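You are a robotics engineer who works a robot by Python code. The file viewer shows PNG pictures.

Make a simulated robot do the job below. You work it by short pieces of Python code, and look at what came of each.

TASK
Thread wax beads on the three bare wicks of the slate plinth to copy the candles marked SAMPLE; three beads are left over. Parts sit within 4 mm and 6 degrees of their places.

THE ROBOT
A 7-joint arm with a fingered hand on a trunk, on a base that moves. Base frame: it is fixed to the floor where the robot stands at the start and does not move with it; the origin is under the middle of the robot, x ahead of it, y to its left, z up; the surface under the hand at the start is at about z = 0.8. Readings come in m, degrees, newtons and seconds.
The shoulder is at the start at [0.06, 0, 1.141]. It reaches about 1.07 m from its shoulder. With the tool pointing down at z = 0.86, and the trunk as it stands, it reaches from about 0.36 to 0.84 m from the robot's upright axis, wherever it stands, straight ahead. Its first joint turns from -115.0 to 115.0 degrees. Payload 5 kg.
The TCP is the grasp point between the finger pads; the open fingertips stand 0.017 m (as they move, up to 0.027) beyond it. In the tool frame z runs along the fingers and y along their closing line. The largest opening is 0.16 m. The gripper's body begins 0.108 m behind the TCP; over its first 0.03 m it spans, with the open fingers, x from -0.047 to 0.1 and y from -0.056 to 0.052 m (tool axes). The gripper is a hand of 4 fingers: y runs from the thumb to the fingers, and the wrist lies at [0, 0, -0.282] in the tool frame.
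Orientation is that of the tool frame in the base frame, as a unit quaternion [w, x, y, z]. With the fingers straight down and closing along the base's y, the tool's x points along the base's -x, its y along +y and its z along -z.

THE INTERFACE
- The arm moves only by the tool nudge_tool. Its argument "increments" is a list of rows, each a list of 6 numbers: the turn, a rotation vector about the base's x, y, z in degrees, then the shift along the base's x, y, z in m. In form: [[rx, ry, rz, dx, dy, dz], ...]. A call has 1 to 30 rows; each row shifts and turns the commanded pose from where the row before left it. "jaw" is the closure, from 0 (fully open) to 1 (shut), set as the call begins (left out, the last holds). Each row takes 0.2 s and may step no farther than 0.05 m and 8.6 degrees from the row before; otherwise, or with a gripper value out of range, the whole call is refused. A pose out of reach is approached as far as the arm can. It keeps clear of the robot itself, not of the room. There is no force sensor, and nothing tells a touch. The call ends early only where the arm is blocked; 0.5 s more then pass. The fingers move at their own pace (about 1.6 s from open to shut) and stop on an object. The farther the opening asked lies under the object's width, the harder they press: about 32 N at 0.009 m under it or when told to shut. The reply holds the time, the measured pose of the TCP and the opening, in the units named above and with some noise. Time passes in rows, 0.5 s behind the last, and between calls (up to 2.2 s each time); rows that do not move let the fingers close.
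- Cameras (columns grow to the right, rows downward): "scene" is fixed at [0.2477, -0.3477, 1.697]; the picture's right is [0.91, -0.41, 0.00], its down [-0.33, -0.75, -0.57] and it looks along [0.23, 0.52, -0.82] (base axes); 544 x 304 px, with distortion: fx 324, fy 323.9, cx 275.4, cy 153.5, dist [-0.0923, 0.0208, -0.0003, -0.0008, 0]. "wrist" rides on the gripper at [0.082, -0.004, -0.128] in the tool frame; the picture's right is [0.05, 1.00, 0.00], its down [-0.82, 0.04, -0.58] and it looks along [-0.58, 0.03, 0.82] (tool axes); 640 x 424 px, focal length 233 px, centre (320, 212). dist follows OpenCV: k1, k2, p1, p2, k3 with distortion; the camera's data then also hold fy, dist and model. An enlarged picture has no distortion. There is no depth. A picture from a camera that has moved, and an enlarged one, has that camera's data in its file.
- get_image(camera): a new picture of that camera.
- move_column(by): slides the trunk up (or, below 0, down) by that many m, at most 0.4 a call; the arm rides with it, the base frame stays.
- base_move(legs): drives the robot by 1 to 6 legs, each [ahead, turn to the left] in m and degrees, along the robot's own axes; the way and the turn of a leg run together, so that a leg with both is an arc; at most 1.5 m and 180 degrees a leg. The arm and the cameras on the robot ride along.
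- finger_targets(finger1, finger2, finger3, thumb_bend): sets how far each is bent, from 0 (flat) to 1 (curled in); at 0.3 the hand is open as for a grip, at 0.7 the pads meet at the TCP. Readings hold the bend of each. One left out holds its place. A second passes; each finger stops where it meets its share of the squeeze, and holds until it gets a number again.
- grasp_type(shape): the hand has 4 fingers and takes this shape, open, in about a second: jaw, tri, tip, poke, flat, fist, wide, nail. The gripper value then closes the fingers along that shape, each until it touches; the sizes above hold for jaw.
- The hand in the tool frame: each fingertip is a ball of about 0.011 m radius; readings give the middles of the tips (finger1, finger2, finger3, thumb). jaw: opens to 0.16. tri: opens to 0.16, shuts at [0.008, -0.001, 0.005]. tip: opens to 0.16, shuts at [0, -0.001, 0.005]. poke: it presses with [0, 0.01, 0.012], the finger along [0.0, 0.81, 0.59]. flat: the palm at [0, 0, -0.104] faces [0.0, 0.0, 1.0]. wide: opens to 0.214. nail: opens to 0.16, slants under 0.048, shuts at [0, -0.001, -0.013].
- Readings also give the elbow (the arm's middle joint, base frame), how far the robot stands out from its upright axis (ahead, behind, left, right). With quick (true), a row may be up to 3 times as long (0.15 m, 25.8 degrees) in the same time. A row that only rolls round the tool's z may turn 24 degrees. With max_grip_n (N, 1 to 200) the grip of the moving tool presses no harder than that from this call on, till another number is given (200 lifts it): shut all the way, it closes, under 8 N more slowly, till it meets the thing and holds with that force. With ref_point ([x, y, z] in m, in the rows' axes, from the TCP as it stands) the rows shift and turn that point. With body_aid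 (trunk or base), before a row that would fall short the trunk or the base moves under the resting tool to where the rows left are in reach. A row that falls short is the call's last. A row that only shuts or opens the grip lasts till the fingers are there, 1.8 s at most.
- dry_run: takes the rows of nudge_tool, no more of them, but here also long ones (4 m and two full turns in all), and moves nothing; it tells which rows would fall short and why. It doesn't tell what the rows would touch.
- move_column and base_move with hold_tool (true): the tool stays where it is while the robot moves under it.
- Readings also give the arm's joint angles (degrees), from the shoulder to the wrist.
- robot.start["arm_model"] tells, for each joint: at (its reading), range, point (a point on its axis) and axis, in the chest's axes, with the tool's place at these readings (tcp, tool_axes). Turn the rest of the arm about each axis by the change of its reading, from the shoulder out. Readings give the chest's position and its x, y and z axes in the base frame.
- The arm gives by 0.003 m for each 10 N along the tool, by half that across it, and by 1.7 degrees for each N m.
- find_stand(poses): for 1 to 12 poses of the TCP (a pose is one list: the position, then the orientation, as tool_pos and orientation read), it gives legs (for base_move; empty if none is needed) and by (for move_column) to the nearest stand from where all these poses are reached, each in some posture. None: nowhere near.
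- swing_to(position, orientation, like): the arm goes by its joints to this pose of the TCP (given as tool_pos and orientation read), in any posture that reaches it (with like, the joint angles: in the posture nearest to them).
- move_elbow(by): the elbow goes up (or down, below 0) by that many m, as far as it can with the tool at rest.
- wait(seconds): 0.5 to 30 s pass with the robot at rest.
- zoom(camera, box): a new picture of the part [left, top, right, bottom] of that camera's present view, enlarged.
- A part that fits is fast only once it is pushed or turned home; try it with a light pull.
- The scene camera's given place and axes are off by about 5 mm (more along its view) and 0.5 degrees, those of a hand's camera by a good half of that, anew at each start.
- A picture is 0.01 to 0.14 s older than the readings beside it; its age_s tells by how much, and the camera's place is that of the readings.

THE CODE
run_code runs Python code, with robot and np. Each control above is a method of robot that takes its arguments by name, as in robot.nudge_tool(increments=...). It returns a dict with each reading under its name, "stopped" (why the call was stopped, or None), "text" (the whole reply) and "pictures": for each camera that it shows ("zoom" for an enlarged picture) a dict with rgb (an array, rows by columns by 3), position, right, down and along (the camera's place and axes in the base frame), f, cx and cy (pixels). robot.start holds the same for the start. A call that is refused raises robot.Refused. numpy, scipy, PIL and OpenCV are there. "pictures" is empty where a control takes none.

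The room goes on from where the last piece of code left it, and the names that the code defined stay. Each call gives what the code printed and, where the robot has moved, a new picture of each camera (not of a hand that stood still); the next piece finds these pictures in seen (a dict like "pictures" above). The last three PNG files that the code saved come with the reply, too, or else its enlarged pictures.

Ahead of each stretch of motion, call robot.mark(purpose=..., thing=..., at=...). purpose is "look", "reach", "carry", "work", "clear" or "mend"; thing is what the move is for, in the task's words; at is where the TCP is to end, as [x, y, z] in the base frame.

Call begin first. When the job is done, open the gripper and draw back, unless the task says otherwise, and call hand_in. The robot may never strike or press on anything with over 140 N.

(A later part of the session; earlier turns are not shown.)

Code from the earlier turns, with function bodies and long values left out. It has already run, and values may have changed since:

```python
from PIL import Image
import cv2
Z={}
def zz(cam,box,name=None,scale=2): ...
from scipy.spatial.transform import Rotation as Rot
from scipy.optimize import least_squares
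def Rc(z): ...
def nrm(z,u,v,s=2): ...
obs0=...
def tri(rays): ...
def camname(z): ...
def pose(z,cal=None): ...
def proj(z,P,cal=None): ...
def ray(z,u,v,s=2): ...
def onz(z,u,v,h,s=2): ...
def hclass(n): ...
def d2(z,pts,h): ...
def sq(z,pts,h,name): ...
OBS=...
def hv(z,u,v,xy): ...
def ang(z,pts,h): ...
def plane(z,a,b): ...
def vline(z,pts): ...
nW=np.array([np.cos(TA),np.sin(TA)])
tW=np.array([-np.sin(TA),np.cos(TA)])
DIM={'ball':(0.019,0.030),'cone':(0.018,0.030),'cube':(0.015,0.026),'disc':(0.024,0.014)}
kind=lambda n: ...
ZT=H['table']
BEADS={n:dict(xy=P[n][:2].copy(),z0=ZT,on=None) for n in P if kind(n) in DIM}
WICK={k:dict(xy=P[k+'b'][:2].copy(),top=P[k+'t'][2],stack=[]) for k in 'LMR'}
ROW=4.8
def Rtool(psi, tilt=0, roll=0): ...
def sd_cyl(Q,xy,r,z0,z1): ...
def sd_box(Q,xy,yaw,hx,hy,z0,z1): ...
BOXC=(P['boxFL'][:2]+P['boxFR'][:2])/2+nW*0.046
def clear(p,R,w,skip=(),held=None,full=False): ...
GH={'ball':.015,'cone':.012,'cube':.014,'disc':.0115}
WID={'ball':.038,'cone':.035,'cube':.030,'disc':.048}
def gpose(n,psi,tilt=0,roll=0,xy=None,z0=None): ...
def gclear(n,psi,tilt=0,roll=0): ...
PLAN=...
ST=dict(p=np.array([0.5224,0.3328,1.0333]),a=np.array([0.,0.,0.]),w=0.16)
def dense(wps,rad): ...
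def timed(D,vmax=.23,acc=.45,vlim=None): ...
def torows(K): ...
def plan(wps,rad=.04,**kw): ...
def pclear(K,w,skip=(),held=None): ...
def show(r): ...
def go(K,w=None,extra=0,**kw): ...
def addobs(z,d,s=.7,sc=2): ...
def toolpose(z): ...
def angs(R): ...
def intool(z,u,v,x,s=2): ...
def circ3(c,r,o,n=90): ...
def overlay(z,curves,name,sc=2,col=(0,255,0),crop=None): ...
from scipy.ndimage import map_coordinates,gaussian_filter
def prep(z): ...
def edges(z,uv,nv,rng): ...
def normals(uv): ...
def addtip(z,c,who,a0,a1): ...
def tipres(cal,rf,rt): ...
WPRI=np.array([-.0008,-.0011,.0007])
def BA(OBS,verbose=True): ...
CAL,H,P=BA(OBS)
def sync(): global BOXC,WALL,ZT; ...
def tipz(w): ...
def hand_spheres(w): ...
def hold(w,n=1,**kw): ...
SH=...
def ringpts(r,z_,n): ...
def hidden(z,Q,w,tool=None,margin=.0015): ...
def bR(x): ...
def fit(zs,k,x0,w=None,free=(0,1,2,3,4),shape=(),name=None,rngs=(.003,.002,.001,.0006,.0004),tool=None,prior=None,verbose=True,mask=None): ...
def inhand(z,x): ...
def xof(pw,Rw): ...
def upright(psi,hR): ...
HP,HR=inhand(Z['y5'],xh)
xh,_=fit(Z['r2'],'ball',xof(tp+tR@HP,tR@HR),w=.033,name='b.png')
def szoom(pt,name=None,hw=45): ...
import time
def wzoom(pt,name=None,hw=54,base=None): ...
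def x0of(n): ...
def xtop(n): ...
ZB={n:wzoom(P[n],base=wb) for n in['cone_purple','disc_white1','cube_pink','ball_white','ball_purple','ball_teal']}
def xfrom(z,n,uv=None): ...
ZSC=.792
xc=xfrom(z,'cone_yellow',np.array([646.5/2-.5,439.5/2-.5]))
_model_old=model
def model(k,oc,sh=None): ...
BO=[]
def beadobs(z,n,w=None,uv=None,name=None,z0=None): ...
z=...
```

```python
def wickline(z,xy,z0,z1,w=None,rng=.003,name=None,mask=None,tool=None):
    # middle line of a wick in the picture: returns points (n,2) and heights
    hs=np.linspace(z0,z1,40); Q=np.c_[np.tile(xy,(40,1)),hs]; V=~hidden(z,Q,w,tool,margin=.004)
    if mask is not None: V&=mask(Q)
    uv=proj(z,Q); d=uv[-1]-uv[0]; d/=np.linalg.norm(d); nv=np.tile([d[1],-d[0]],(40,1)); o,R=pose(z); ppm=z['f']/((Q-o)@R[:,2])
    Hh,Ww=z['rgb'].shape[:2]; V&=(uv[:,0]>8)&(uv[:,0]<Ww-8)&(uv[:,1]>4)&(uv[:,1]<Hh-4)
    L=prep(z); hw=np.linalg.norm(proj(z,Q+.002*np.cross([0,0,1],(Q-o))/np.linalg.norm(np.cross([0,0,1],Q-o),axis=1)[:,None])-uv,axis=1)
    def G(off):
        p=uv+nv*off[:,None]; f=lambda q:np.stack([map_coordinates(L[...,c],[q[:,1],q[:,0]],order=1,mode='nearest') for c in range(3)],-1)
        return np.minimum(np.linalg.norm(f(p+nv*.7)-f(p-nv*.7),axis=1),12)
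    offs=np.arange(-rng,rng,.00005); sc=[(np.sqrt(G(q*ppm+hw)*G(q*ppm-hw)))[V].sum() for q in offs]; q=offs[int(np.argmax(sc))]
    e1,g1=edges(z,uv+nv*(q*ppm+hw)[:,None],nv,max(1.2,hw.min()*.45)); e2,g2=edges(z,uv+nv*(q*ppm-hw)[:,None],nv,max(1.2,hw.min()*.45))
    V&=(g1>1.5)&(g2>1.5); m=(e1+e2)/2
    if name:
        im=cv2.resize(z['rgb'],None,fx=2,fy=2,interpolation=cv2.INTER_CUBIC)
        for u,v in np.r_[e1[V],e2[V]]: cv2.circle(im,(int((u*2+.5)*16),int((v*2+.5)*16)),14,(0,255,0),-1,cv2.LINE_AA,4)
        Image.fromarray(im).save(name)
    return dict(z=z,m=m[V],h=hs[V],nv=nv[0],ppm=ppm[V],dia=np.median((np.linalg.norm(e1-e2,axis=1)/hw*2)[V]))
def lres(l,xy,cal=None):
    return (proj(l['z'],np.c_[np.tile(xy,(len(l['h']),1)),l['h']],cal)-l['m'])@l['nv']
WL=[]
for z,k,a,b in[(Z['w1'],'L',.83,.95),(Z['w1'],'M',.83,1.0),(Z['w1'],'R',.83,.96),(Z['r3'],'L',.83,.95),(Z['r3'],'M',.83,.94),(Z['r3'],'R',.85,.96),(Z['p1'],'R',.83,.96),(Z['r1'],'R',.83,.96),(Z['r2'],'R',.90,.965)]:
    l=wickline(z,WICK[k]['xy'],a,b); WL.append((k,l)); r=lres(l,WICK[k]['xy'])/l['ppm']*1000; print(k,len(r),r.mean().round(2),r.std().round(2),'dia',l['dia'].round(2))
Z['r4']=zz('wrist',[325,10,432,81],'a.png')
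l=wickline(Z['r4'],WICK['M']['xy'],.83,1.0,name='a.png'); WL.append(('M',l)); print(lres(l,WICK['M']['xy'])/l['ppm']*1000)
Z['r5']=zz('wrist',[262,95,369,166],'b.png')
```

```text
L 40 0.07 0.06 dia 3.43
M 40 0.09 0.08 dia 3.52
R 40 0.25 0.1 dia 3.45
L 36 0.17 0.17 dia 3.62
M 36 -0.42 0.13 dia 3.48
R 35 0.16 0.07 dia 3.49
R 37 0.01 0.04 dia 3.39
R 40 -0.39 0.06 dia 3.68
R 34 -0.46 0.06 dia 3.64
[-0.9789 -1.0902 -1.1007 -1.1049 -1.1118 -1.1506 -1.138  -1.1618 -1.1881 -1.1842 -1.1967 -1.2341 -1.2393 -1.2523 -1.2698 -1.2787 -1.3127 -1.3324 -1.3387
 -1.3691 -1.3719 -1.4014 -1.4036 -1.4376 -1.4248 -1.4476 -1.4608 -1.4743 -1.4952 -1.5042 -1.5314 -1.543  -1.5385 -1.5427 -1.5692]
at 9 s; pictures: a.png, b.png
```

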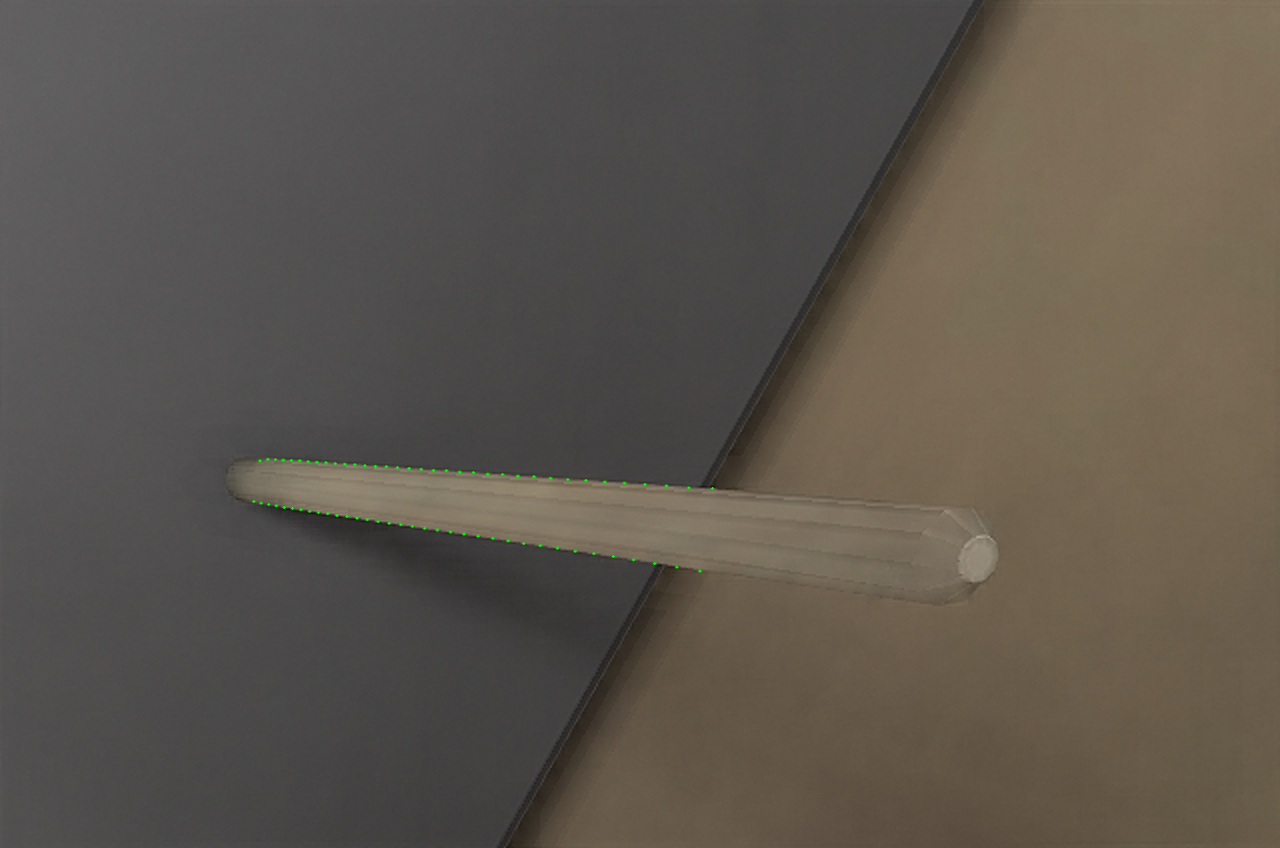

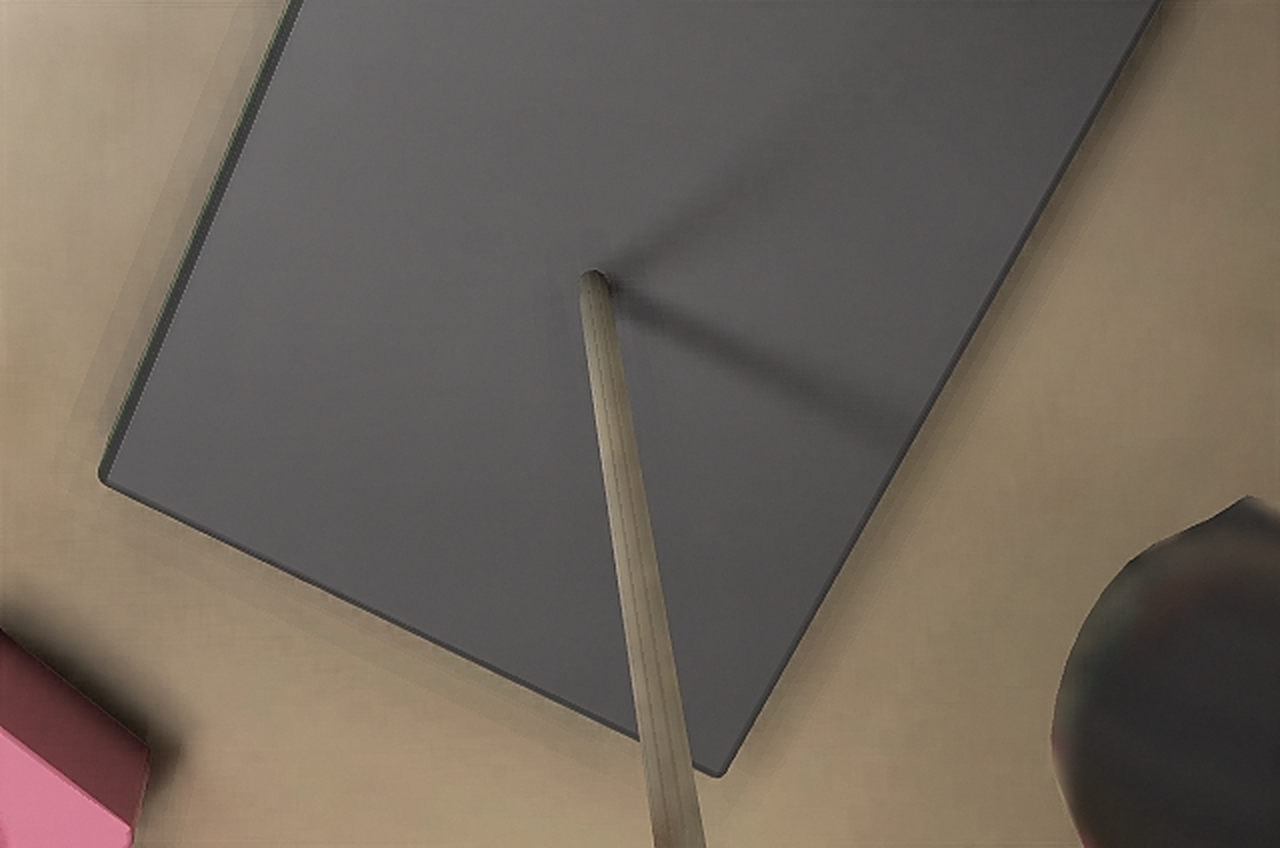

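```python
OBS=[o for o in OBS if kind(o[1]) not in DIM or o[1] in('cube_purple','cone_pink','disc_purple2','ball_pink1')]
addobs(Z['r4'],{'Mt':(978,558.5),'Mb':(247,480)},s=.7); addobs(Z['r5'],{'Rb':(595,285)},s=1.)
VIEW={}
def vkey(z): return tuple(np.round(z['position'],4))
def pose(z,cal=None):
    cal=cal or CAL; c=cal[camname(z)]; c=c+cal.get(vkey(z),0); R=Rc(z)
    return np.array(z['position'])+R@c[:3], R@Rot.from_rotvec(c[3:]).as_matrix()
def BA2(st=.0003,sr=.03,verbose=True):
    names=sorted({o[1] for o in OBS}|{o[1] for o in BO}); par={'Lt':'Lb','Mt':'Mb','Rt':'Rb','pFRb':'pFR','pFLb':'pFL'}
    xyn=[n for n in names if n not in par]; cls=['table','pl','tLR','Mt']
    views=sorted({vkey(o[0]) for o in OBS+BO if camname(o[0])=='wrist'}|{vkey(l['z']) for k,l in WL if camname(l['z'])=='wrist'}); nv=6*len(views)
    def unpack(x):
        cal={'scene':x[:6],'wrist':x[6:12]}; cal.update(zip(views,x[12:12+nv].reshape(-1,6))); Hh=dict(zip(cls,x[12+nv:16+nv]))
        for k in DIM: Hh[k]=Hh['table']+SH[k]['h']
        xy=dict(zip(xyn,x[16+nv:].reshape(-1,2))); return cal,Hh,{n:np.r_[xy[par.get(n,n)],Hh[hclass(n)]] for n in names}
    x0=np.r_[CAL['scene'],CAL['wrist'],np.concatenate([CAL.get(v,np.zeros(6)) for v in views]),[H[c] for c in cls],np.concatenate([P[n][:2] for n in xyn])]
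    sig=np.r_[.004,.004,.007,[np.radians(.4)]*3,.0012,.0007,.0008,[np.radians(.25)]*3,np.tile([st]*3+[np.radians(sr)]*3,len(views))]; mu=np.r_[np.zeros(6),WPRI,np.zeros(3+nv)]
    def pk(L): 
        ks=[('scene' if camname(o[0])=='scene' else vkey(o[0])) for o in L]
        return ks,np.array([[o[0]['f'],o[0]['cx']-.5,o[0]['cy']-.5] for o in L])
    ALL=OBS+BO; ks,IN=pk(ALL); UV=np.array([o[2] for o in ALL]); SG=np.array([o[3] for o in OBS]+[o[4] for o in BO])[:,None]
    rep={k:o[0] for k,o in zip(ks,ALL)}; DEP=np.array([o[3] for o in BO]); SD=np.array([o[5] for o in BO])*2
    def f(x):
        cal,Hh,Pp=unpack(x); ps={k:pose(z,cal) for k,z in rep.items()}
        q=np.einsum('ni,nij->nj',np.array([Pp[o[1]]-ps[k][0] for o,k in zip(ALL,ks)]),np.array([ps[k][1] for k in ks]))
        r=((q[:,:2]/q[:,2:]*IN[:,:1]+IN[:,1:]-UV)/SG).ravel()
        lw=[]
        for k,l in WL:
            e=lres(l,Pp[k+'b'][:2],cal); n=len(e)//2; lw+=[e[:n].mean()/.2,e[n:].mean()/.2]
        return np.r_[r,(q[len(OBS):,2]-DEP)/SD,lw,(x[:12+nv]-mu)/sig]
    s=least_squares(f,x0,loss='soft_l1',x_scale=1e-3,max_nfev=30); cal,Hh,Pp=unpack(s.x)
    if verbose:
        n=len(ALL); r=s.fun[:2*n].reshape(-1,2)
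        print('rms uv',np.sqrt((r**2).mean()).round(2),'depth',s.fun[2*n:2*n+len(BO)].std().round(2),'lines',np.round(s.fun[2*n+len(BO):2*n+len(BO)+2*len(WL)],1))
        print([(camname(o[0]),o[1],np.round(e,1)) for o,e in zip(ALL,r) if np.abs(e).max()>2.5])
        for k,c in cal.items(): print(np.array(k) if not isinstance(k,str) else k,(c[:3]*1000).round(2),np.degrees(c[3:]).round(3))
        print({k:round(float(v),4) for k,v in Hh.items()})
    return cal,Hh,Pp
t0=time.time(); CAL,H,P=BA2(); print(time.time()-t0); ZSC=H['table']; sync(); print(WICK)
```

```text
rms uv 0.59 depth 0.53 lines [-0.2 -0.1  0.1 -0.1  0.6  0.4 -0.3  1.4 -1.  -2.4  0.5  0.8 -0.3 -1.   0.1  0.3  0.1 -0.4  0.3  0.1]
[('wrist', 'Mb', array([-4. , -1.1]))]
scene [-3.39 -2.14  2.25] [-0.296 -0.036 -0.496]
wrist [-0.22  0.14  1.6 ] [-0.043  0.132 -0.151]
[0.4405 0.3289 1.1601] [ 0.08  0.22 -0.23] [-0.025 -0.013  0.018]
[0.4938 0.0126 0.9527] [-0.07  0.11 -0.  ] [-0.003 -0.002 -0.   ]
[0.4945 0.0117 1.0179] [-0.17  0.01  1.37] [ 0.    -0.008 -0.007]
[0.5333 0.302  1.1535] [ 0.2  -0.22 -0.03] [ 0.029  0.037 -0.012]
{'table': 0.8017, 'pl': 0.8172, 'tLR': 0.975, 'Mt': 1.0149, 'ball': 0.8317, 'cone': 0.8317, 'cube': 0.8277, 'disc': 0.8157}
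4.757578611373901
wall 0.8396503639701693 table back 0.8293509813280834 0.83316211018228
{'L': {'xy': array([0.5738, 0.4145]), 'top': np.float64(0.9749592291181151), 'stack': []}, 'M': {'xy': array([0.5811, 0.3265]), 'top': np.float64(1.0149217765312408), 'stack': []}, 'R': {'xy': array([0.5887, 0.2386]), 'top': np.float64(0.9749592291181151), 'stack': []}}
at 9 s; pictures: none, as the robot has not moved
```

```python
def lateral(l,xy,hq):
    o=pose(l['z'])[0]; d=xy-o[:2]; e=np.array([-d[1],d[0]])/np.linalg.norm(d)
    r0=lres(l,xy); r1=lres(l,xy+e*.001); s=-r0/(r1-r0)*.001
    med=np.median(s); g=np.abs(s-med)<.0004
    c=np.polyfit(l['h'][g]-hq,s[g],1) if np.ptp(l['h'][g])>.04 else [0,med]
    return e,e@xy+.5*(c[1]+np.median(s[g][-len(s[g])//3:])),c[0]
def relative(k,wk,xh,zw,zs,w,lo,name=None):
    xy=WICK[wk]['xy']; top=WICK[wk]['top']; rr=DIM[k][0]*(1.42 if k=='cube' else 1)+.002; c=xh[:3]+[0,0,SH[k]['h']/2]; A=[];b=[]
    def free_of_bead(z):
        o=pose(z)[0]
        def m(Q):
            d=Q-o; d/=np.linalg.norm(d,axis=1)[:,None]; return np.linalg.norm(np.cross(c-o,d),axis=1)>rr
        return m
    l=wickline(zw,xy,lo,top-.007,w=w,mask=free_of_bead(zw)); e,s,sl=lateral(l,xy,top); A.append(e); b.append(s-e@xh[:2])
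    print(' wrist: wick-bead %.2f mm along'%(b[-1]*1e3),e,'(map %.2f)'%(e@(xy-xh[:2])*1e3),'n',len(l['h']),'slope',round(sl*1000,1))
    if zs is not None:
        xs,_=fit(zs,k,xh,w=w,free=(0,1),tool=toolpose(zw),rngs=(.003,.0015,.001),name=name,verbose=False)
        l2=wickline(zs,xy,lo,top-.007,w=w,tool=toolpose(zw),mask=free_of_bead(zs)); e,s,sl=lateral(l2,xy,top); A.append(e); b.append(s-e@xs[:2])
        print(' scene: wick-bead %.2f mm along'%(b[-1]*1e3),e,'(map %.2f)'%(e@(xy-xh[:2])*1e3),'n',len(l2['h']),'bead shift',(xs-xh)[:2]*1e3)
        d=np.linalg.solve(np.array(A),np.array(b)); print(' both:',d*1e3,'map:',(xy-xh[:2])*1e3); return d
    d=xy-xh[:2]; return d+A[0]*(b[0]-A[0]@d)
xh,_=fit(Z['r2'],'ball',xh,w=.034)
d=relative('ball','R',xh,Z['r1'],Z['r3'],.034,.85,'a.png')
```

```text
ball foot [0.5876 0.2373 1.0026] tilt rx,ry [ 0.88 -1.99] yaw 7.8 med px 0.11 n 195 []
 wrist: wick-bead 1.68 mm along [0.7527 0.6583] (map 1.68) n 39 slope 1.3
 scene: wick-bead -0.31 mm along [-0.8617  0.5075] (map -0.26) n 36 bead shift [0.1573 0.1237]
 both: [1.1109 1.2842] map: [1.0748 1.3206]
at 9 s; pictures: a.png
```

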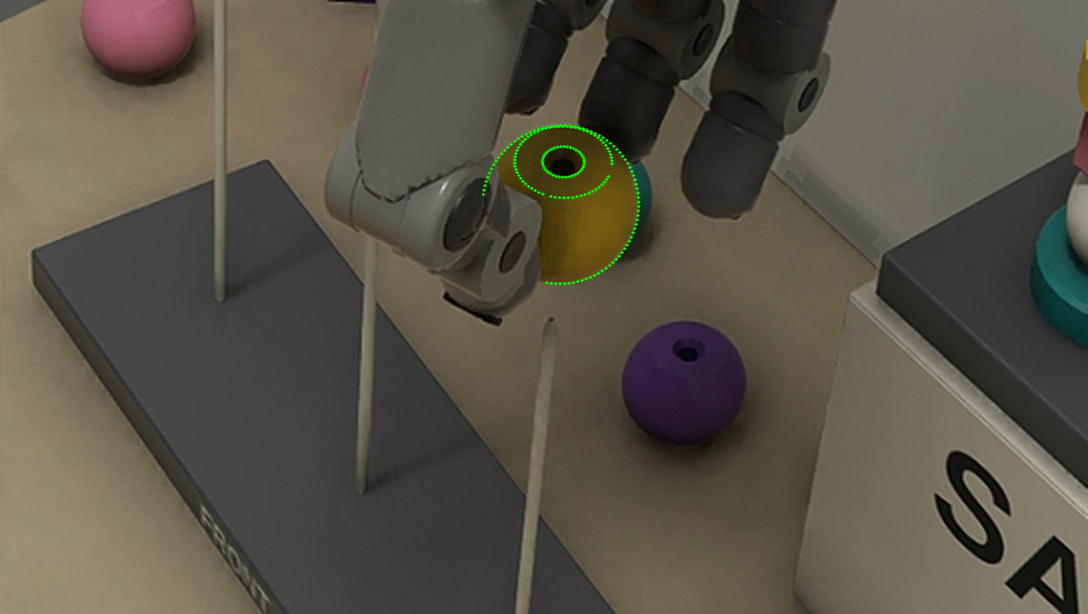

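```python
def corrected(xh,zw,d,dyaw=0.):
    tp,tR=toolpose(zw); dR=Rot.from_euler('z',dyaw,degrees=True).as_matrix()@Rot.from_rotvec([xh[3],xh[4],0]).as_matrix().T
    v=xh[:3]-tp; a=angs(dR@Rtool(*ST['a'])); a[0]=ST['a'][0]+((a[0]-ST['a'][0]+180)%360-180)
    return ST['p']+np.r_[d,0]+v-dR@v,a     # the bead's foot keeps its height
def look(n,wk,x,w,lo,scene=True,names=('a.png','b.png')):
    k=kind(n); z2=zz('wrist',[240,140,400,246]); z1=zz('wrist',[225,85,415,211])
    tp,tR=toolpose(z2); xh,_=fit(z2,k,xof(tp+tR@HP,tR@HR) if x is None else x,w=w,name=names[0],free=(0,1,2,3,4,5) if k=='cube' else (0,1,2,3,4))
    zs=szoom(xh[:3]-[0,0,.015]) if scene else None
    print(' tool',tp,angs(tR),'vs cmd',(tp-ST['p'])*1e3,'in hand',inhand(z2,xh)[0]*1e3,'foot over tip %.1f'%((xh[2]-WICK[wk]['top'])*1e3))
    return xh,z2,relative(k,wk,xh,z1,zs,w,lo,names[1])
HP,HR=inhand(Z['r2'],xh)
p1,a1=corrected(xh,Z['r2'],d); dz=xh[2]-WICK['R']['top']-.003
K=plan([(p1-[0,0,dz*.6],a1),(p1-[0,0,dz],a1)],rad=.004,vmax=.05)
r=go(K)
xh,zw,d=look('ball_yellow','R',None,.034,.85)
```

```text
cmd [0.5874 0.2383 1.0023] [-60.0017  -0.1621  -1.8268] 4 rows
time 10.5 | stopped None | tool_pos [0.5871, 0.2385, 1.0015] | orientation [0.007, 0.5, 0.866, 0.017] | gripper_width 0.0332 | bend [0.62, 0.61, 0.62, 0.61] | fingertips [[0.0296, 0.026, 0.0063], [0.0003, 0.028, 0.0072], [-0.0293, 0.0256, 0.0064], [0.0002, -0.0294, 0.0034]] | joint angles [-20.2, 28.2, 5.2, 94.8, -20.0, 64.5, -21.3] | 
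ball foot [0.5881 0.2389 0.9768] tilt rx,ry [ 0.21 -0.2 ] yaw 7.9 med px 0.11 n 193 []
 tool [0.5868 0.2393 1.0008] [-59.9745  -0.199   -2.0794] vs cmd [-0.6623  1.0364 -1.426 ] in hand [-1.0637  0.0495 24.0606] foot over tip 1.8
 wrist: wick-bead -0.33 mm along [0.7986 0.6018] (map 0.30) n 30 slope 0.4
 scene: wick-bead 0.15 mm along [-0.8617  0.5075] (map -0.71) n 36 bead shift [1.3122 0.4643]
 both: [-0.2835 -0.1775] map: [ 0.6295 -0.3355]
at 10 s; pictures: scene, wrist, a.png, b.png
```

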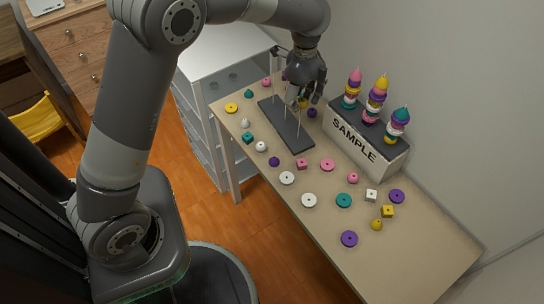

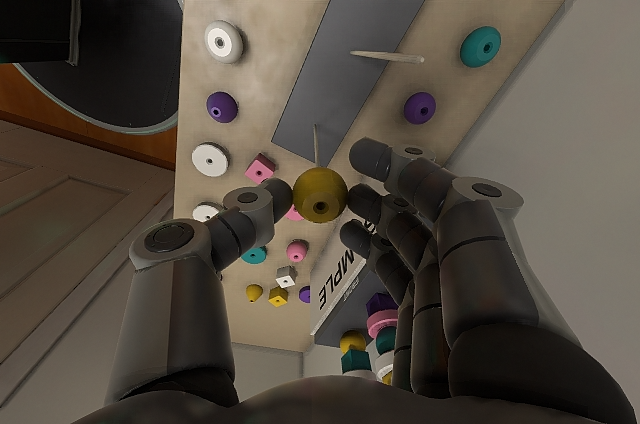

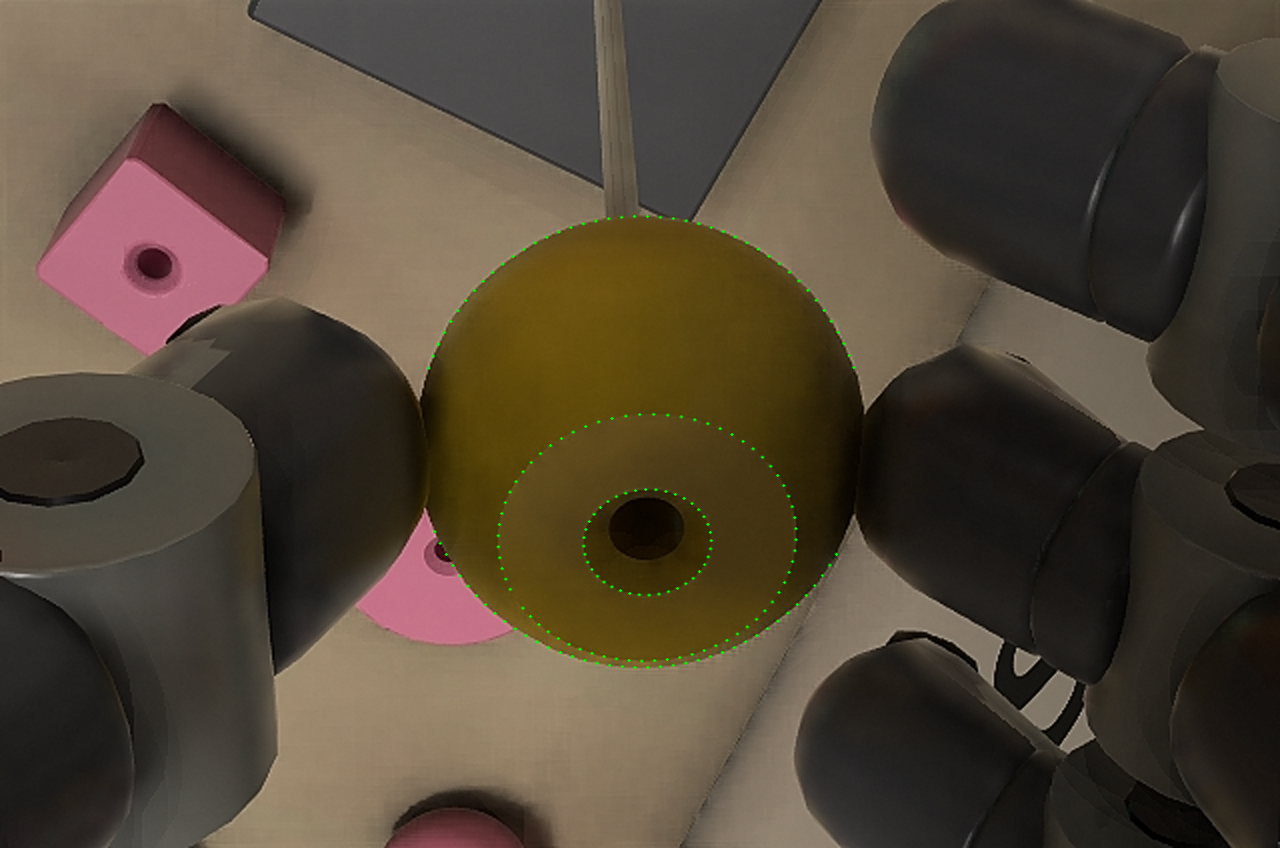

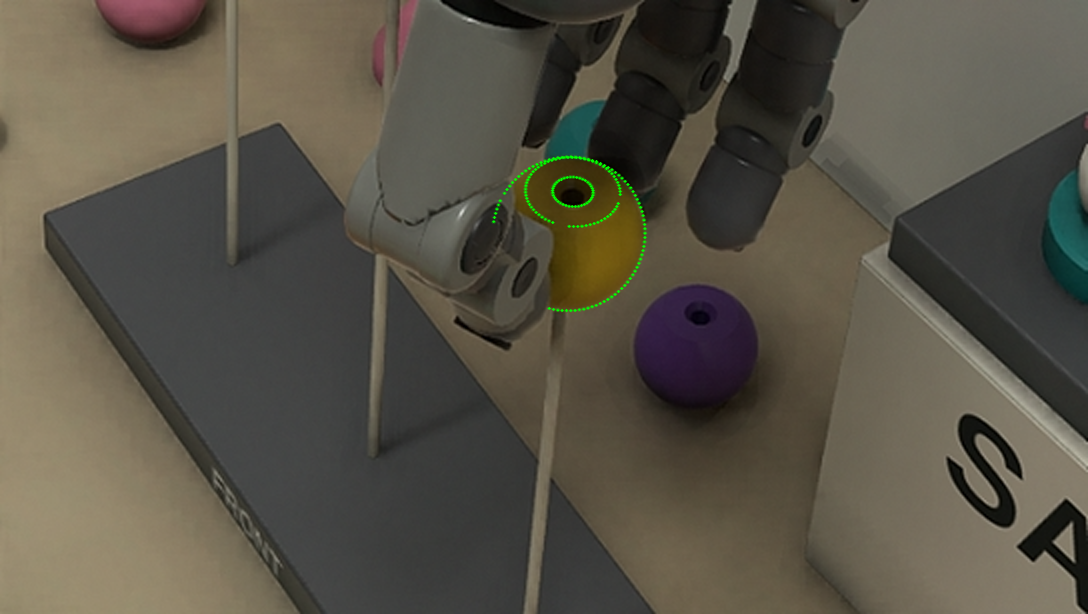

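```python
def thread(xh,zw,d,wk,zend,dyaw=0.,v1=.035,v2=.09):
    p1,a1=corrected(xh,zw,d,dyaw); gap=xh[2]-WICK[wk]['top']; zin=p1[2]-gap
    wps=[(p1-[0,0,max(gap-.003,gap*.5)],a1),(np.r_[p1[:2],zend],a1)]
    K=plan(wps,rad=min(.002,max(gap,.001)*.3),vmax=v2,vlim=lambda x:v1 if x[2]>zin-.008 else v2,acc=.25)
    return K
K=thread(xh,zw,d*.7,'R',WICK['R']['top']-.095); print(K[:,2],pclear(K,.034,skip=('R',)))
r=go(K)
xh2,zw2,d2_=look('ball_yellow','R',None,.034,.82,scene=False)
_=szoom(xh2[:3]+[0,0,.04],'c.png',hw=70)
```

```text
[1.0023 0.9979 0.9909 0.9774 0.9599 0.9425 0.9251 0.9076 0.8928 0.8836 0.88  ] (np.float64(16.7), 'box', array([  0.5873,   0.2382,   0.8897, -60.0023,  -0.083 ,  -1.5483]))
cmd [0.5873 0.2382 0.88  ] [-60.0023  -0.083   -1.5483] 10 rows
time 12.9 | stopped None | tool_pos [0.5892, 0.2387, 0.8802] | orientation [0.009, 0.5, 0.866, 0.013] | gripper_width 0.0329 | bend [0.62, 0.61, 0.62, 0.61] | fingertips [[0.0296, 0.026, 0.0063], [0.0003, 0.028, 0.0072], [-0.0293, 0.0256, 0.0064], [0.0002, -0.0294, 0.0034]] | joint angles [-21.6, 38.5, 3.5, 98.0, -16.0, 48.8, -16.1] | 
ball foot [0.5902 0.2393 0.8551] tilt rx,ry [-0.25  0.14] yaw 7.9 med px 0.12 n 186 []
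 tool [0.5891 0.2398 0.8792] [-59.937    0.1623  -1.5214] vs cmd [ 1.7234  1.5879 -0.7753] in hand [-0.9876  0.0604 24.0785] foot over tip -119.8
numpy/_core/fromnumeric.py:3860: RuntimeWarning: Mean of empty slice.
  return _methods._mean(a, axis=axis, dtype=dtype,
numpy/_core/_methods.py:144: RuntimeWarning: invalid value encountered in scalar divide
  ret = ret.dtype.type(ret / rcount)
Traceback (most recent call last):
  File "code34", line 9, in <module>
    xh2,zw2,d2_=look('ball_yellow','R',None,.034,.82,scene=False)
                ~~~~^^^^^^^^^^^^^^^^^^^^^^^^^^^^^^^^^^^^^^^^^^^^^
  File "code33", line 11, in look
    return xh,z2,relative(k,wk,xh,z1,zs,w,lo,names[1])
                 ~~~~~~~~^^^^^^^^^^^^^^^^^^^^^^^^^^^^^
  File "code32", line 15, in relative
    l=wickline(zw,xy,lo,top-.007,w=w,mask=free_of_bead(zw)); e,s,sl=lateral(l,xy,top); A.append(e); b.append(s-e@xh[:2])
                                                                    ~~~~~~~^^^^^^^^^^
  File "code32", line 6, in lateral
    c=np.polyfit(l['h'][g]-hq,s[g],1) if np.ptp(l['h'][g])>.04 else [0,med]
                                         ~~~~~~^^^^^^^^^^^
ValueError: zero-size array to reduction operation maximum which has no identity
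at 13 s; pictures: scene, wrist, a.png
```

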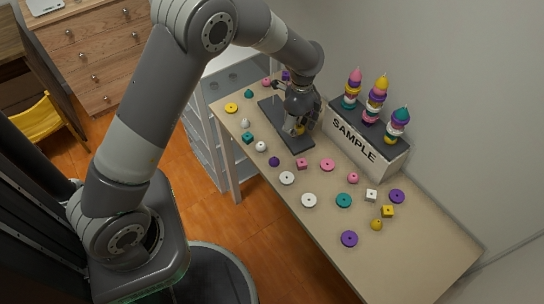

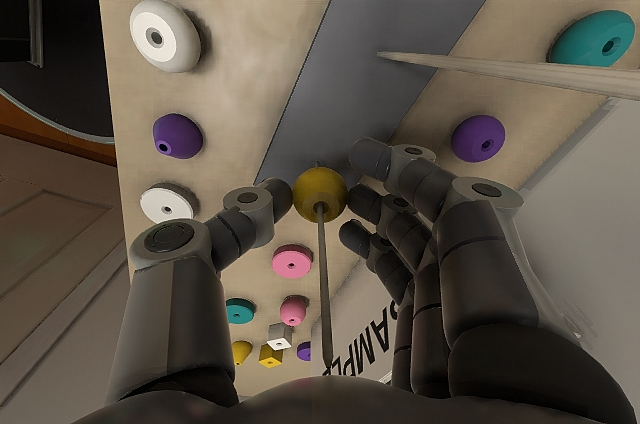

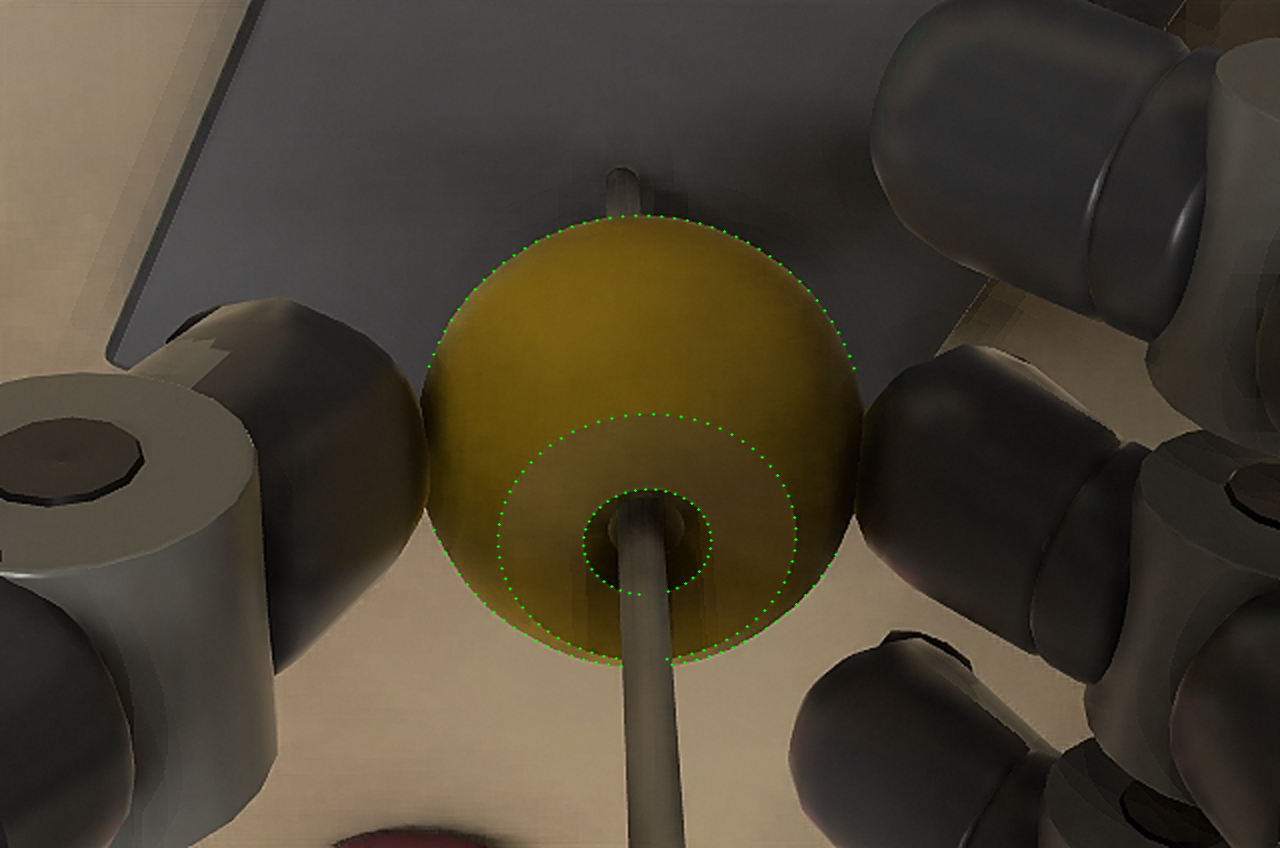

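```python
def sd_bead(Q,n,b):
    k=kind(n); rr,hh=DIM[k]; z0=b['z0']
    if k=='cube': return sd_box(Q,b['xy'],b['yaw'],rr,rr,z0,z0+hh)
    d=sd_cyl(Q,b['xy'],rr,z0,z0+hh)
    if k=='ball': return np.maximum(d,np.linalg.norm(Q-np.r_[b['xy'],z0+.015],axis=1)-rr)
    if k=='cone': return np.maximum(d,(np.linalg.norm(Q[:,:2]-b['xy'],axis=1)-rr)*.859+(Q[:,2]-z0-.009)*.511)
    return d
_HS={}
def dists(Q,r,skip=()):
    D={n:sd_bead(Q,n,b)-r for n,b in BEADS.items() if n not in skip}
    for k,wk in WICK.items():
        if k not in skip: D['wick'+k]=sd_cyl(Q,wk['xy'],.002,ZT,wk['top'])-r
    if 'plinth' not in skip: D['plinth']=sd_box(Q,WICK['M']['xy'],ROW,.0425,.135,ZT,H['pl'])-r
    D['box']=sd_box(Q,BOXC,11.4,.046,.14,ZT,.947)-r
    for i,(xy,t) in enumerate([((.7466,.2089),1.105),((.7641,.1219),1.145),((.7817,.036),1.105)]): D['sample%d'%i]=sd_cyl(Q,np.array(xy),.026,ZT,t)-r
    D['wall']=WALLM-Q[:,:2]@nW-r
    D['shelf']=sd_box(Q,np.array([.323,.588])+nW*.2+tW*.25,11.4,.21,.25,0,.89)-r
    return D
WALLM=.838
def clear(p,R,w,skip=(),held=None,full=False):
    key=round(w,3)
    if key not in _HS: _HS[key]=hand_spheres(w)
    S=_HS[key]; p=np.atleast_2d(p); Q=S[:,:3]@R.T; r=S[:,3]
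    if held:
        rr,hh=DIM[kind(held)]; rr=rr*(1.35 if kind(held)=='cube' else 1); c=R@np.array([0,0,.006])
        Q=np.r_[Q,[c+[(rr-.004)*np.cos(a),(rr-.004)*np.sin(a),-0.012] for a in np.linspace(0,6.28,12)]+[c+[0,0,-.012]]]; r=np.r_[r,[.004]*13]
    D={k:v.min() for k,v in dists((p[:,None]+Q).reshape(-1,3),np.tile(r,len(p)),tuple(skip)+(held,)).items()}
    if full: return D
    k=min(D,key=D.get); return D[k],k
BEADS['ball_yellow'].update(on='R',xy=WICK['R']['xy'].copy(),z0=H['pl']); WICK['R']['stack']=['ball_yellow']
GH.update(ball=.016,cone=.0125,cube=.015,disc=.0125); WID.update(cone=.036)
def gpose(n,psi,tilt=0,roll=0):
    b=BEADS[n];k=kind(n);R=Rtool(psi,tilt,roll)
    gh=max(GH[k],.013+.03*abs(np.sin(np.radians(tilt)))+(WID[k]/2+.016)*abs(np.sin(np.radians(roll)))) if (tilt or roll) else GH[k]
    return np.r_[b['xy'],b['z0']+gh]-R@np.array([0,-.0005,.005]),R
OPT={}
t0=time.time()
for n,b in BEADS.items():
    if n in('cone_white','cone_purple','cube_white','ball_yellow'): continue
    k=kind(n); o=[]
    if k=='cube': cand=[(b['yaw']+q+dq,t,0,abs(dq)*.5+abs(t)*.15) for q in(-270,-180,-90,0,90) for dq in(-20,-15,-10,-5,0,5,10,15,20) for t in(0,7,14,-7,-14)]
    elif k=='ball': cand=[(a,t,0,abs(t)*.3) for a in np.arange(-245,86,5) for t in(0,10,-10)]
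    else: cand=[(a,0,0,0) for a in np.arange(-245,86,5)]
    az=np.degrees(np.arctan2(b['xy'][1],b['xy'][0]-.06))
    for a,t,ro,pen in cand:
        if not -250<a<62+az: continue
        p,R=gpose(n,a,t,ro); o.append((a,t,ro,pen,clear(p+np.outer([0,.015,.03,.05,.08,.12],[0,0,1]),R,WID[k]+.011,skip=(n,),full=True)))
    OPT[n]=o
print(time.time()-t0)
def best(n,gone,top=1):
    sc=[]
    for a,t,ro,pen,D in OPT[n]:
        k=min((q for q in D if q not in gone),key=D.get); sc.append((min(D[k]*1e3,15)-pen,round(D[k]*1e3,1),round(a),t,k))
    return sorted(sc,reverse=True)[:top]
for n in OPT: print(n,'now',[tuple(map(str,b[1:])) for b in best(n,set(),2)],' alone',best(n,set(OPT))[0][1:])
```

```text
10.215818405151367
ball_pink1 now [('20.9', '10', '0', 'shelf'), ('19.5', '15', '0', 'shelf')]  alone (np.float64(42.3), -65, 0, 'shelf')
ball_pink2 now [('8.6', '40', '10', 'cube_white'), ('5.8', '5', '10', 'cube_white')]  alone (np.float64(8.6), 40, 10, 'cube_white')
ball_purple now [('15.0', '-75', '10', 'plinth'), ('14.7', '-80', '10', 'plinth')]  alone (np.float64(16.3), -25, 0, 'box')
ball_teal now [('7.1', '30', '0', 'wall'), ('9.3', '25', '10', 'cone_pink')]  alone (np.float64(13.4), 45, 0, 'wall')
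ball_white now [('19.5', '-80', '0', 'cone_purple'), ('18.5', '-75', '0', 'plinth')]  alone (np.float64(28.2), 75, 0, 'plinth')
cone_pink now [('4.5', '60', '0', 'cube_purple'), ('3.2', '-230', '0', 'plinth')]  alone (np.float64(18.1), -5, 0, 'wall')
cone_teal now [('17.7', '60', '0', 'disc_yellow'), ('16.2', '55', '0', 'plinth')]  alone (np.float64(38.1), -55, 0, 'plinth')
cone_yellow now [('24.2', '-170', '0', 'cube_yellow'), ('22.4', '-175', '0', 'cube_white')]  alone (np.float64(40.7), -150, 0, 'cube_white')
cube_pink now [('7.7', '-101', '-7', 'disc_pink'), ('9.7', '-106', '-7', 'disc_pink')]  alone (np.float64(17.3), -101, -14, 'plinth')
cube_purple now [('8.9', '43', '7', 'ball_pink1'), ('0.7', '-212', '-14', 'wall')]  alone (np.float64(17.7), 43, 14, 'wall')
cube_teal now [('16.0', '-246', '0', 'ball_white'), ('16.4', '-246', '7', 'ball_white')]  alone (np.float64(16.1), -161, 0, 'cone_white')
cube_yellow now [('2.6', '-115', '-14', 'disc_purple2'), ('3.2', '-120', '-14', 'disc_purple2')]  alone (np.float64(23.1), -115, -14, 'cube_white')
disc_pink now [('16.6', '0', '0', 'box'), ('16.5', '-5', '0', 'plinth')]  alone (np.float64(16.6), 0, 0, 'box')
disc_purple1 now [('44.3', '40', '0', 'disc_teal'), ('43.4', '45', '0', 'cone_yellow')]  alone (np.float64(110.1), 45, 0, 'cube_white')
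disc_purple2 now [('-4.5', '-140', '0', 'wall'), ('-6.9', '-230', '0', 'cube_yellow')]  alone (np.float64(4.1), -225, 0, 'box')
disc_teal now [('23.9', '-190', '0', 'box'), ('21.5', '-185', '0', 'box')]  alone (np.float64(52.7), -215, 0, 'cube_white')
disc_white1 now [('12.9', '-210', '0', 'cube_pink'), ('11.7', '75', '0', 'cone_purple')]  alone (np.float64(39.9), -100, 0, 'plinth')
disc_white2 now [('57.1', '-230', '0', 'disc_white1'), ('56.5', '-235', '0', 'disc_teal')]  alone (np.float64(128.9), -240, 0, 'box')
disc_yellow now [('39.9', '65', '0', 'plinth'), ('39.7', '60', '0', 'cone_white')]  alone (np.float64(43.8), -40, 0, 'plinth')
at 13 s; pictures: none, as the robot has not moved
```

```python
def azim(xy): return np.degrees(np.arctan2(xy[1],xy[0]-.06))
def mkopt(n,cand=None):
    b=BEADS[n]; k=kind(n); o=[]
    if cand is None:
        if k=='cube': cand=[(b['yaw']+q+dq,t,0,abs(dq)*.5+abs(t)*.1) for q in(-270,-180,-90,0,90) for dq in(-20,-15,-10,-5,0,5,10,15,20) for t in(0,7,14,-7,-14)]
        elif k=='ball': cand=[(a,t,0,abs(t)*.3) for a in np.arange(-265,101,5) for t in(0,10,-10)]
        else: cand=[(a,0,0,0) for a in np.arange(-265,101,5)]
    az=azim(b['xy'])
    for a,t,ro,pen in cand:
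        if not -266+az<a<60+az: continue
        p,R=gpose(n,a,t,ro); o.append((a,t,ro,pen,clear(p+np.outer([0,.015,.03,.05,.08,.12],[0,0,1]),R,WID[k]+.011,skip=(n,),full=True)))
    return o
OPT={n:mkopt(n) for n in OPT}
import itertools,functools
@functools.lru_cache(None)
def bsc(n,gone): return best(n,gone)[0]
outs=[]
for dw,dp,bp in itertools.product((0,1),repeat=3):
    sub=lambda s,w:s+str(1+(({'disc_white':dw,'disc_purple':dp,'ball_pink':bp}[s])^(w=='M'))) if s in('disc_white','disc_purple','ball_pink') else s
    seq={w:[sub(s,w) for s in PLAN[w]] for w in 'LMR'}
    @functools.lru_cache(None)
    def dp_(st,last):
        gone=frozenset(s for w,c in zip('LMR',st) for s in seq[w][:c]); res=[]
        for i,w in enumerate('LMR'):
            if st[i]<len(seq[w]):
                n=seq[w][st[i]]; b=bsc(n,gone); c,path=dp_(tuple(v+(j==i) for j,v in enumerate(st)),w)
                res.append((c+(15-b[0])**2+(.5 if w!=last else 0),((w,n)+b[1:],)+path))
        return min(res) if res else (0,())
    outs.append(dp_((0,0,1),'R'))
outs.sort(); print([round(o[0]) for o in outs])
for s in outs[0][1]: print(*s)
```

```text
[552, 553, 579, 579, 705, 706, 731, 731]
L disc_teal 23.9 -190 0 box
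L ball_white 19.5 -80 0 cone_purple
R cube_teal 16.1 -161 0 cone_white
R disc_white1 12.9 -210 0 cube_pink
R ball_pink1 20.9 10 0 shelf
R disc_purple1 62.6 20 0 cone_yellow
R cone_teal 24.2 -30 0 shelf
M cube_purple 17.7 43 14 wall
M disc_pink 16.6 0 0 box
L cube_pink 17.3 -101 -14 plinth
L disc_yellow 43.8 -40 0 plinth
L ball_purple 15.0 -75 10 plinth
L cone_pink 13.1 -10 0 ball_teal
M ball_teal 13.4 45 0 wall
M disc_white2 105.7 -210 0 plinth
M cube_yellow 2.6 -115 -14 disc_purple2
M disc_purple2 4.1 -225 0 box
M ball_pink2 8.6 40 10 cube_white
M cone_yellow 49.6 -265 0 cube_white
at 13 s; pictures: none, as the robot has not moved
```

```python
def arc(A,aA,B,aB,s0,k0,s1,k1,lat,u0,u1):
    up=np.array([0,0,1.]); A1=A+up*s0; B1=B+up*s1; d=(B-A)[:2]; e=np.r_[-d[1],d[0],0]/max(np.linalg.norm(d),1e-6)
    t=np.linspace(0,1,160)[:,None]; C=(1-t)**3*A1+3*t*(1-t)**2*(A1+up*k0)+3*t*t*(1-t)*(B1+up*k1)+t**3*B1+e*lat*(4*t*(1-t))**2
    X=np.r_[np.linspace(A,A1,30)[:-1],C,np.linspace(B1,B,30)[1:]]
    s=np.r_[0,np.cumsum(np.linalg.norm(np.diff(C,axis=0),axis=1))]; s=np.clip((s/s[-1]-u0)/(u1-u0),0,1); s=.5*s+.5*s*s*(3-2*s); s=np.r_[np.zeros(29),s,np.ones(29)]
    return np.c_[X,aA+np.outer(s,aB-aA)]
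def resamp(D,step=.008):
    d=np.diff(D,axis=0); s=np.r_[0,np.cumsum(np.linalg.norm(d[:,:3],axis=1)+np.linalg.norm(d[:,3:],axis=1)*.0012+1e-9)]; ss=np.linspace(0,s[-1],int(s[-1]/step)+2)
    return np.array([np.interp(ss,s,D[:,j]) for j in range(6)]).T
def pathclear(F,w,skip=(),held=None):
    key=round(w,3)
    if key not in _HS: _HS[key]=hand_spheres(w)
    S=_HS[key]; Q=S[:,:3]; r=S[:,3]
    if held:
        rr=DIM[kind(held)][0]*(1.35 if kind(held)=='cube' else 1); zb=HP[2]-.004
        Q=np.r_[Q,[[(rr-.004)*np.cos(a),(rr-.004)*np.sin(a),zb] for a in np.linspace(0,6.28,12)],[[0,0,zb]]]; r=np.r_[r,[.004]*13]
    Rs=(Rot.from_euler('ZYX',F[:,3:]*[1,-1,-1],degrees=True)).as_matrix()@np.diag([-1.,1,-1])
    W=F[:,None,:3]+np.einsum('nij,mj->nmi',Rs,Q); D=dists(W.reshape(-1,3),np.tile(r,len(F)),tuple(skip)+(held,))
    ks=list(D); M=np.array([D[k].reshape(len(F),-1).min(1) for k in ks]); return M.min(0),[ks[i] for i in M.argmin(0)]
def transit(B,aB,w,held=None,target=None,s0min=.02,s1min=.035,want=.02,N=140,seed=0,A=None,aA=None,vend=.09,smax=.16):
    A=ST['p'] if A is None else A; aA=ST['a'] if aA is None else aA; B=np.array(B,float); aB=np.array(aB,float); rs=np.random.RandomState(seed)
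    lo=np.array([s0min,.02,s1min,.02,-.10,0,.55]); hi=np.array([smax,.26,max(smax,s1min+.01),.26,.10,.45,1.])
    def cost(q):
        D=arc(A,aA,B,aB,*q); F=resamp(D,.012); c,_=pathclear(F,w,(target,),held)
        off=np.minimum(*[np.linalg.norm(F[:,:2]-X[:2],axis=1)+np.abs(F[:,3:]-a).sum(1)*.001 for X,a in((A,aA),(B,aB))])
        need=np.minimum(want,np.where(off<1e-4,-1,.006+off*.6)); d=np.diff(D,axis=0)
        T=np.maximum(np.linalg.norm(d[:,:3],axis=1)/.23,np.linalg.norm(d[:,3:],axis=1)/40).sum()+np.linalg.norm(d[:,:3],axis=1).sum()*2
        return T+300*np.maximum(need-c,0).max()+30*np.maximum(need-c,0).sum()+.006/min(q[1],q[3])+abs(q[4])
    pop=[lo+(hi-lo)*rs.rand(7) for i in range(25)]+[np.clip([.05,.12,.05,.12,0,.1,.9],lo,hi)]; cs=[cost(q) for q in pop]; q=pop[int(np.argmin(cs))]; c=min(cs)
    for i in range(N):
        q2=np.clip(q+(hi-lo)*rs.randn(7)*(.2 if i<N/2 else .07)*(rs.rand(7)<.5),lo,hi); c2=cost(q2)
        if c2<c: q,c=q2,c2
    D=arc(A,aA,B,aB,*q); K=timed(D,vlim=lambda x:min(vend+max(np.linalg.norm(x[:3]-B)-.015,0)*3,.12+max(np.linalg.norm(x[:3]-A)-.01,0)*3))
    F=resamp(K,.005); cc,ks=pathclear(F,w,(target,),held); i=cc.argmin()
    print('path',q.round(3),len(K)-1,'rows, top %.3f'%K[:,2].max(),'least room %.1f mm to %s at'%(cc[i]*1e3,ks[i]),F[i].round(3))
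    return K
def optlist(n):
    o=mkopt(n); out={}
    for a,t,ro,pen,D in o:
        k=min(D,key=D.get); out.setdefault(t,[]).append('%d:%.0f'%(round(a),D[k]*1e3))
    for t,v in out.items(): print(n,'tilt',t,' '.join(s for s in v if float(s.split(':')[1])>0))
def dry(K):
    r=robot.dry_run(increments=torows(K)[:30]); print(r['text'].split('\n')[0] if 'every row is in reach' in r['text'] else r['text'])
optlist('disc_teal')
```

```text
disc_teal tilt 0 -265:10 -260:12 -255:11 -250:8 -245:5 -240:5 -235:5 -230:5 -225:5 -220:5 -215:5 -210:8 -205:11 -200:15 -195:19 -190:24 -185:22 -180:20 -175:19 -170:15 -165:12 -160:8 -155:4 -100:2 -60:1 -40:1 -5:1 0:5 5:9 10:12 15:16 20:18 25:15 30:12 35:12 40:12 45:13 50:8 55:4
at 13 s; pictures: none, as the robot has not moved
```

```python
GZ=dict(disc=.0182,cone=.0182)   # TCP over the table for the lowest grips
def pickpose(n,psi,tilt=0,roll=0):
    p,R=gpose(n,psi,tilt,roll)
    if kind(n) in GZ and not tilt: p[2]=ZT+GZ[kind(n)]
    return p+R[:,0]*XOFF,np.array([psi,tilt,roll],float)
XOFF=0.
pB,aB=pickpose('disc_teal',20); print(pB)
K=transit(pB,aB,.059,target='disc_teal',s0min=.03,s1min=.03); dry(K); print(K.round(3))
```

```text
[ 0.6179 -0.0231  0.8199]
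path [0.03  0.235 0.03  0.085 0.002 0.    1.   ] 16 rows, top 1.017 least room 9.1 mm to wickR at [  0.587   0.238   0.88  -60.002  -0.083  -1.548]
every row is in reach
[[  0.587   0.238   0.88  -60.002  -0.083  -1.548]
 [  0.587   0.238   0.889 -60.002  -0.083  -1.548]
 [  0.587   0.238   0.914 -59.602  -0.083  -1.541]
 [  0.588   0.234   0.954 -54.463  -0.077  -1.441]
 [  0.59    0.219   0.993 -47.11   -0.07   -1.299]
 [  0.595   0.19    1.015 -39.51   -0.062  -1.152]
 [  0.599   0.156   1.017 -31.909  -0.054  -1.005]
 [  0.603   0.126   1.008 -24.309  -0.046  -0.858]
 [  0.606   0.097   0.994 -16.708  -0.038  -0.71 ]
 [  0.609   0.071   0.977  -9.108  -0.03   -0.563]
 [  0.612   0.045   0.956  -1.508  -0.022  -0.416]
 [  0.614   0.019   0.93    6.093  -0.014  -0.269]
 [  0.617  -0.006   0.897  13.433  -0.007  -0.127]
 [  0.618  -0.021   0.866  18.27   -0.002  -0.033]
 [  0.618  -0.023   0.841  20.      0.      0.   ]
 [  0.618  -0.023   0.826  20.      0.      0.   ]
 [  0.618  -0.023   0.82   20.      0.      0.   ]]
at 13 s; pictures: scene, wrist
```

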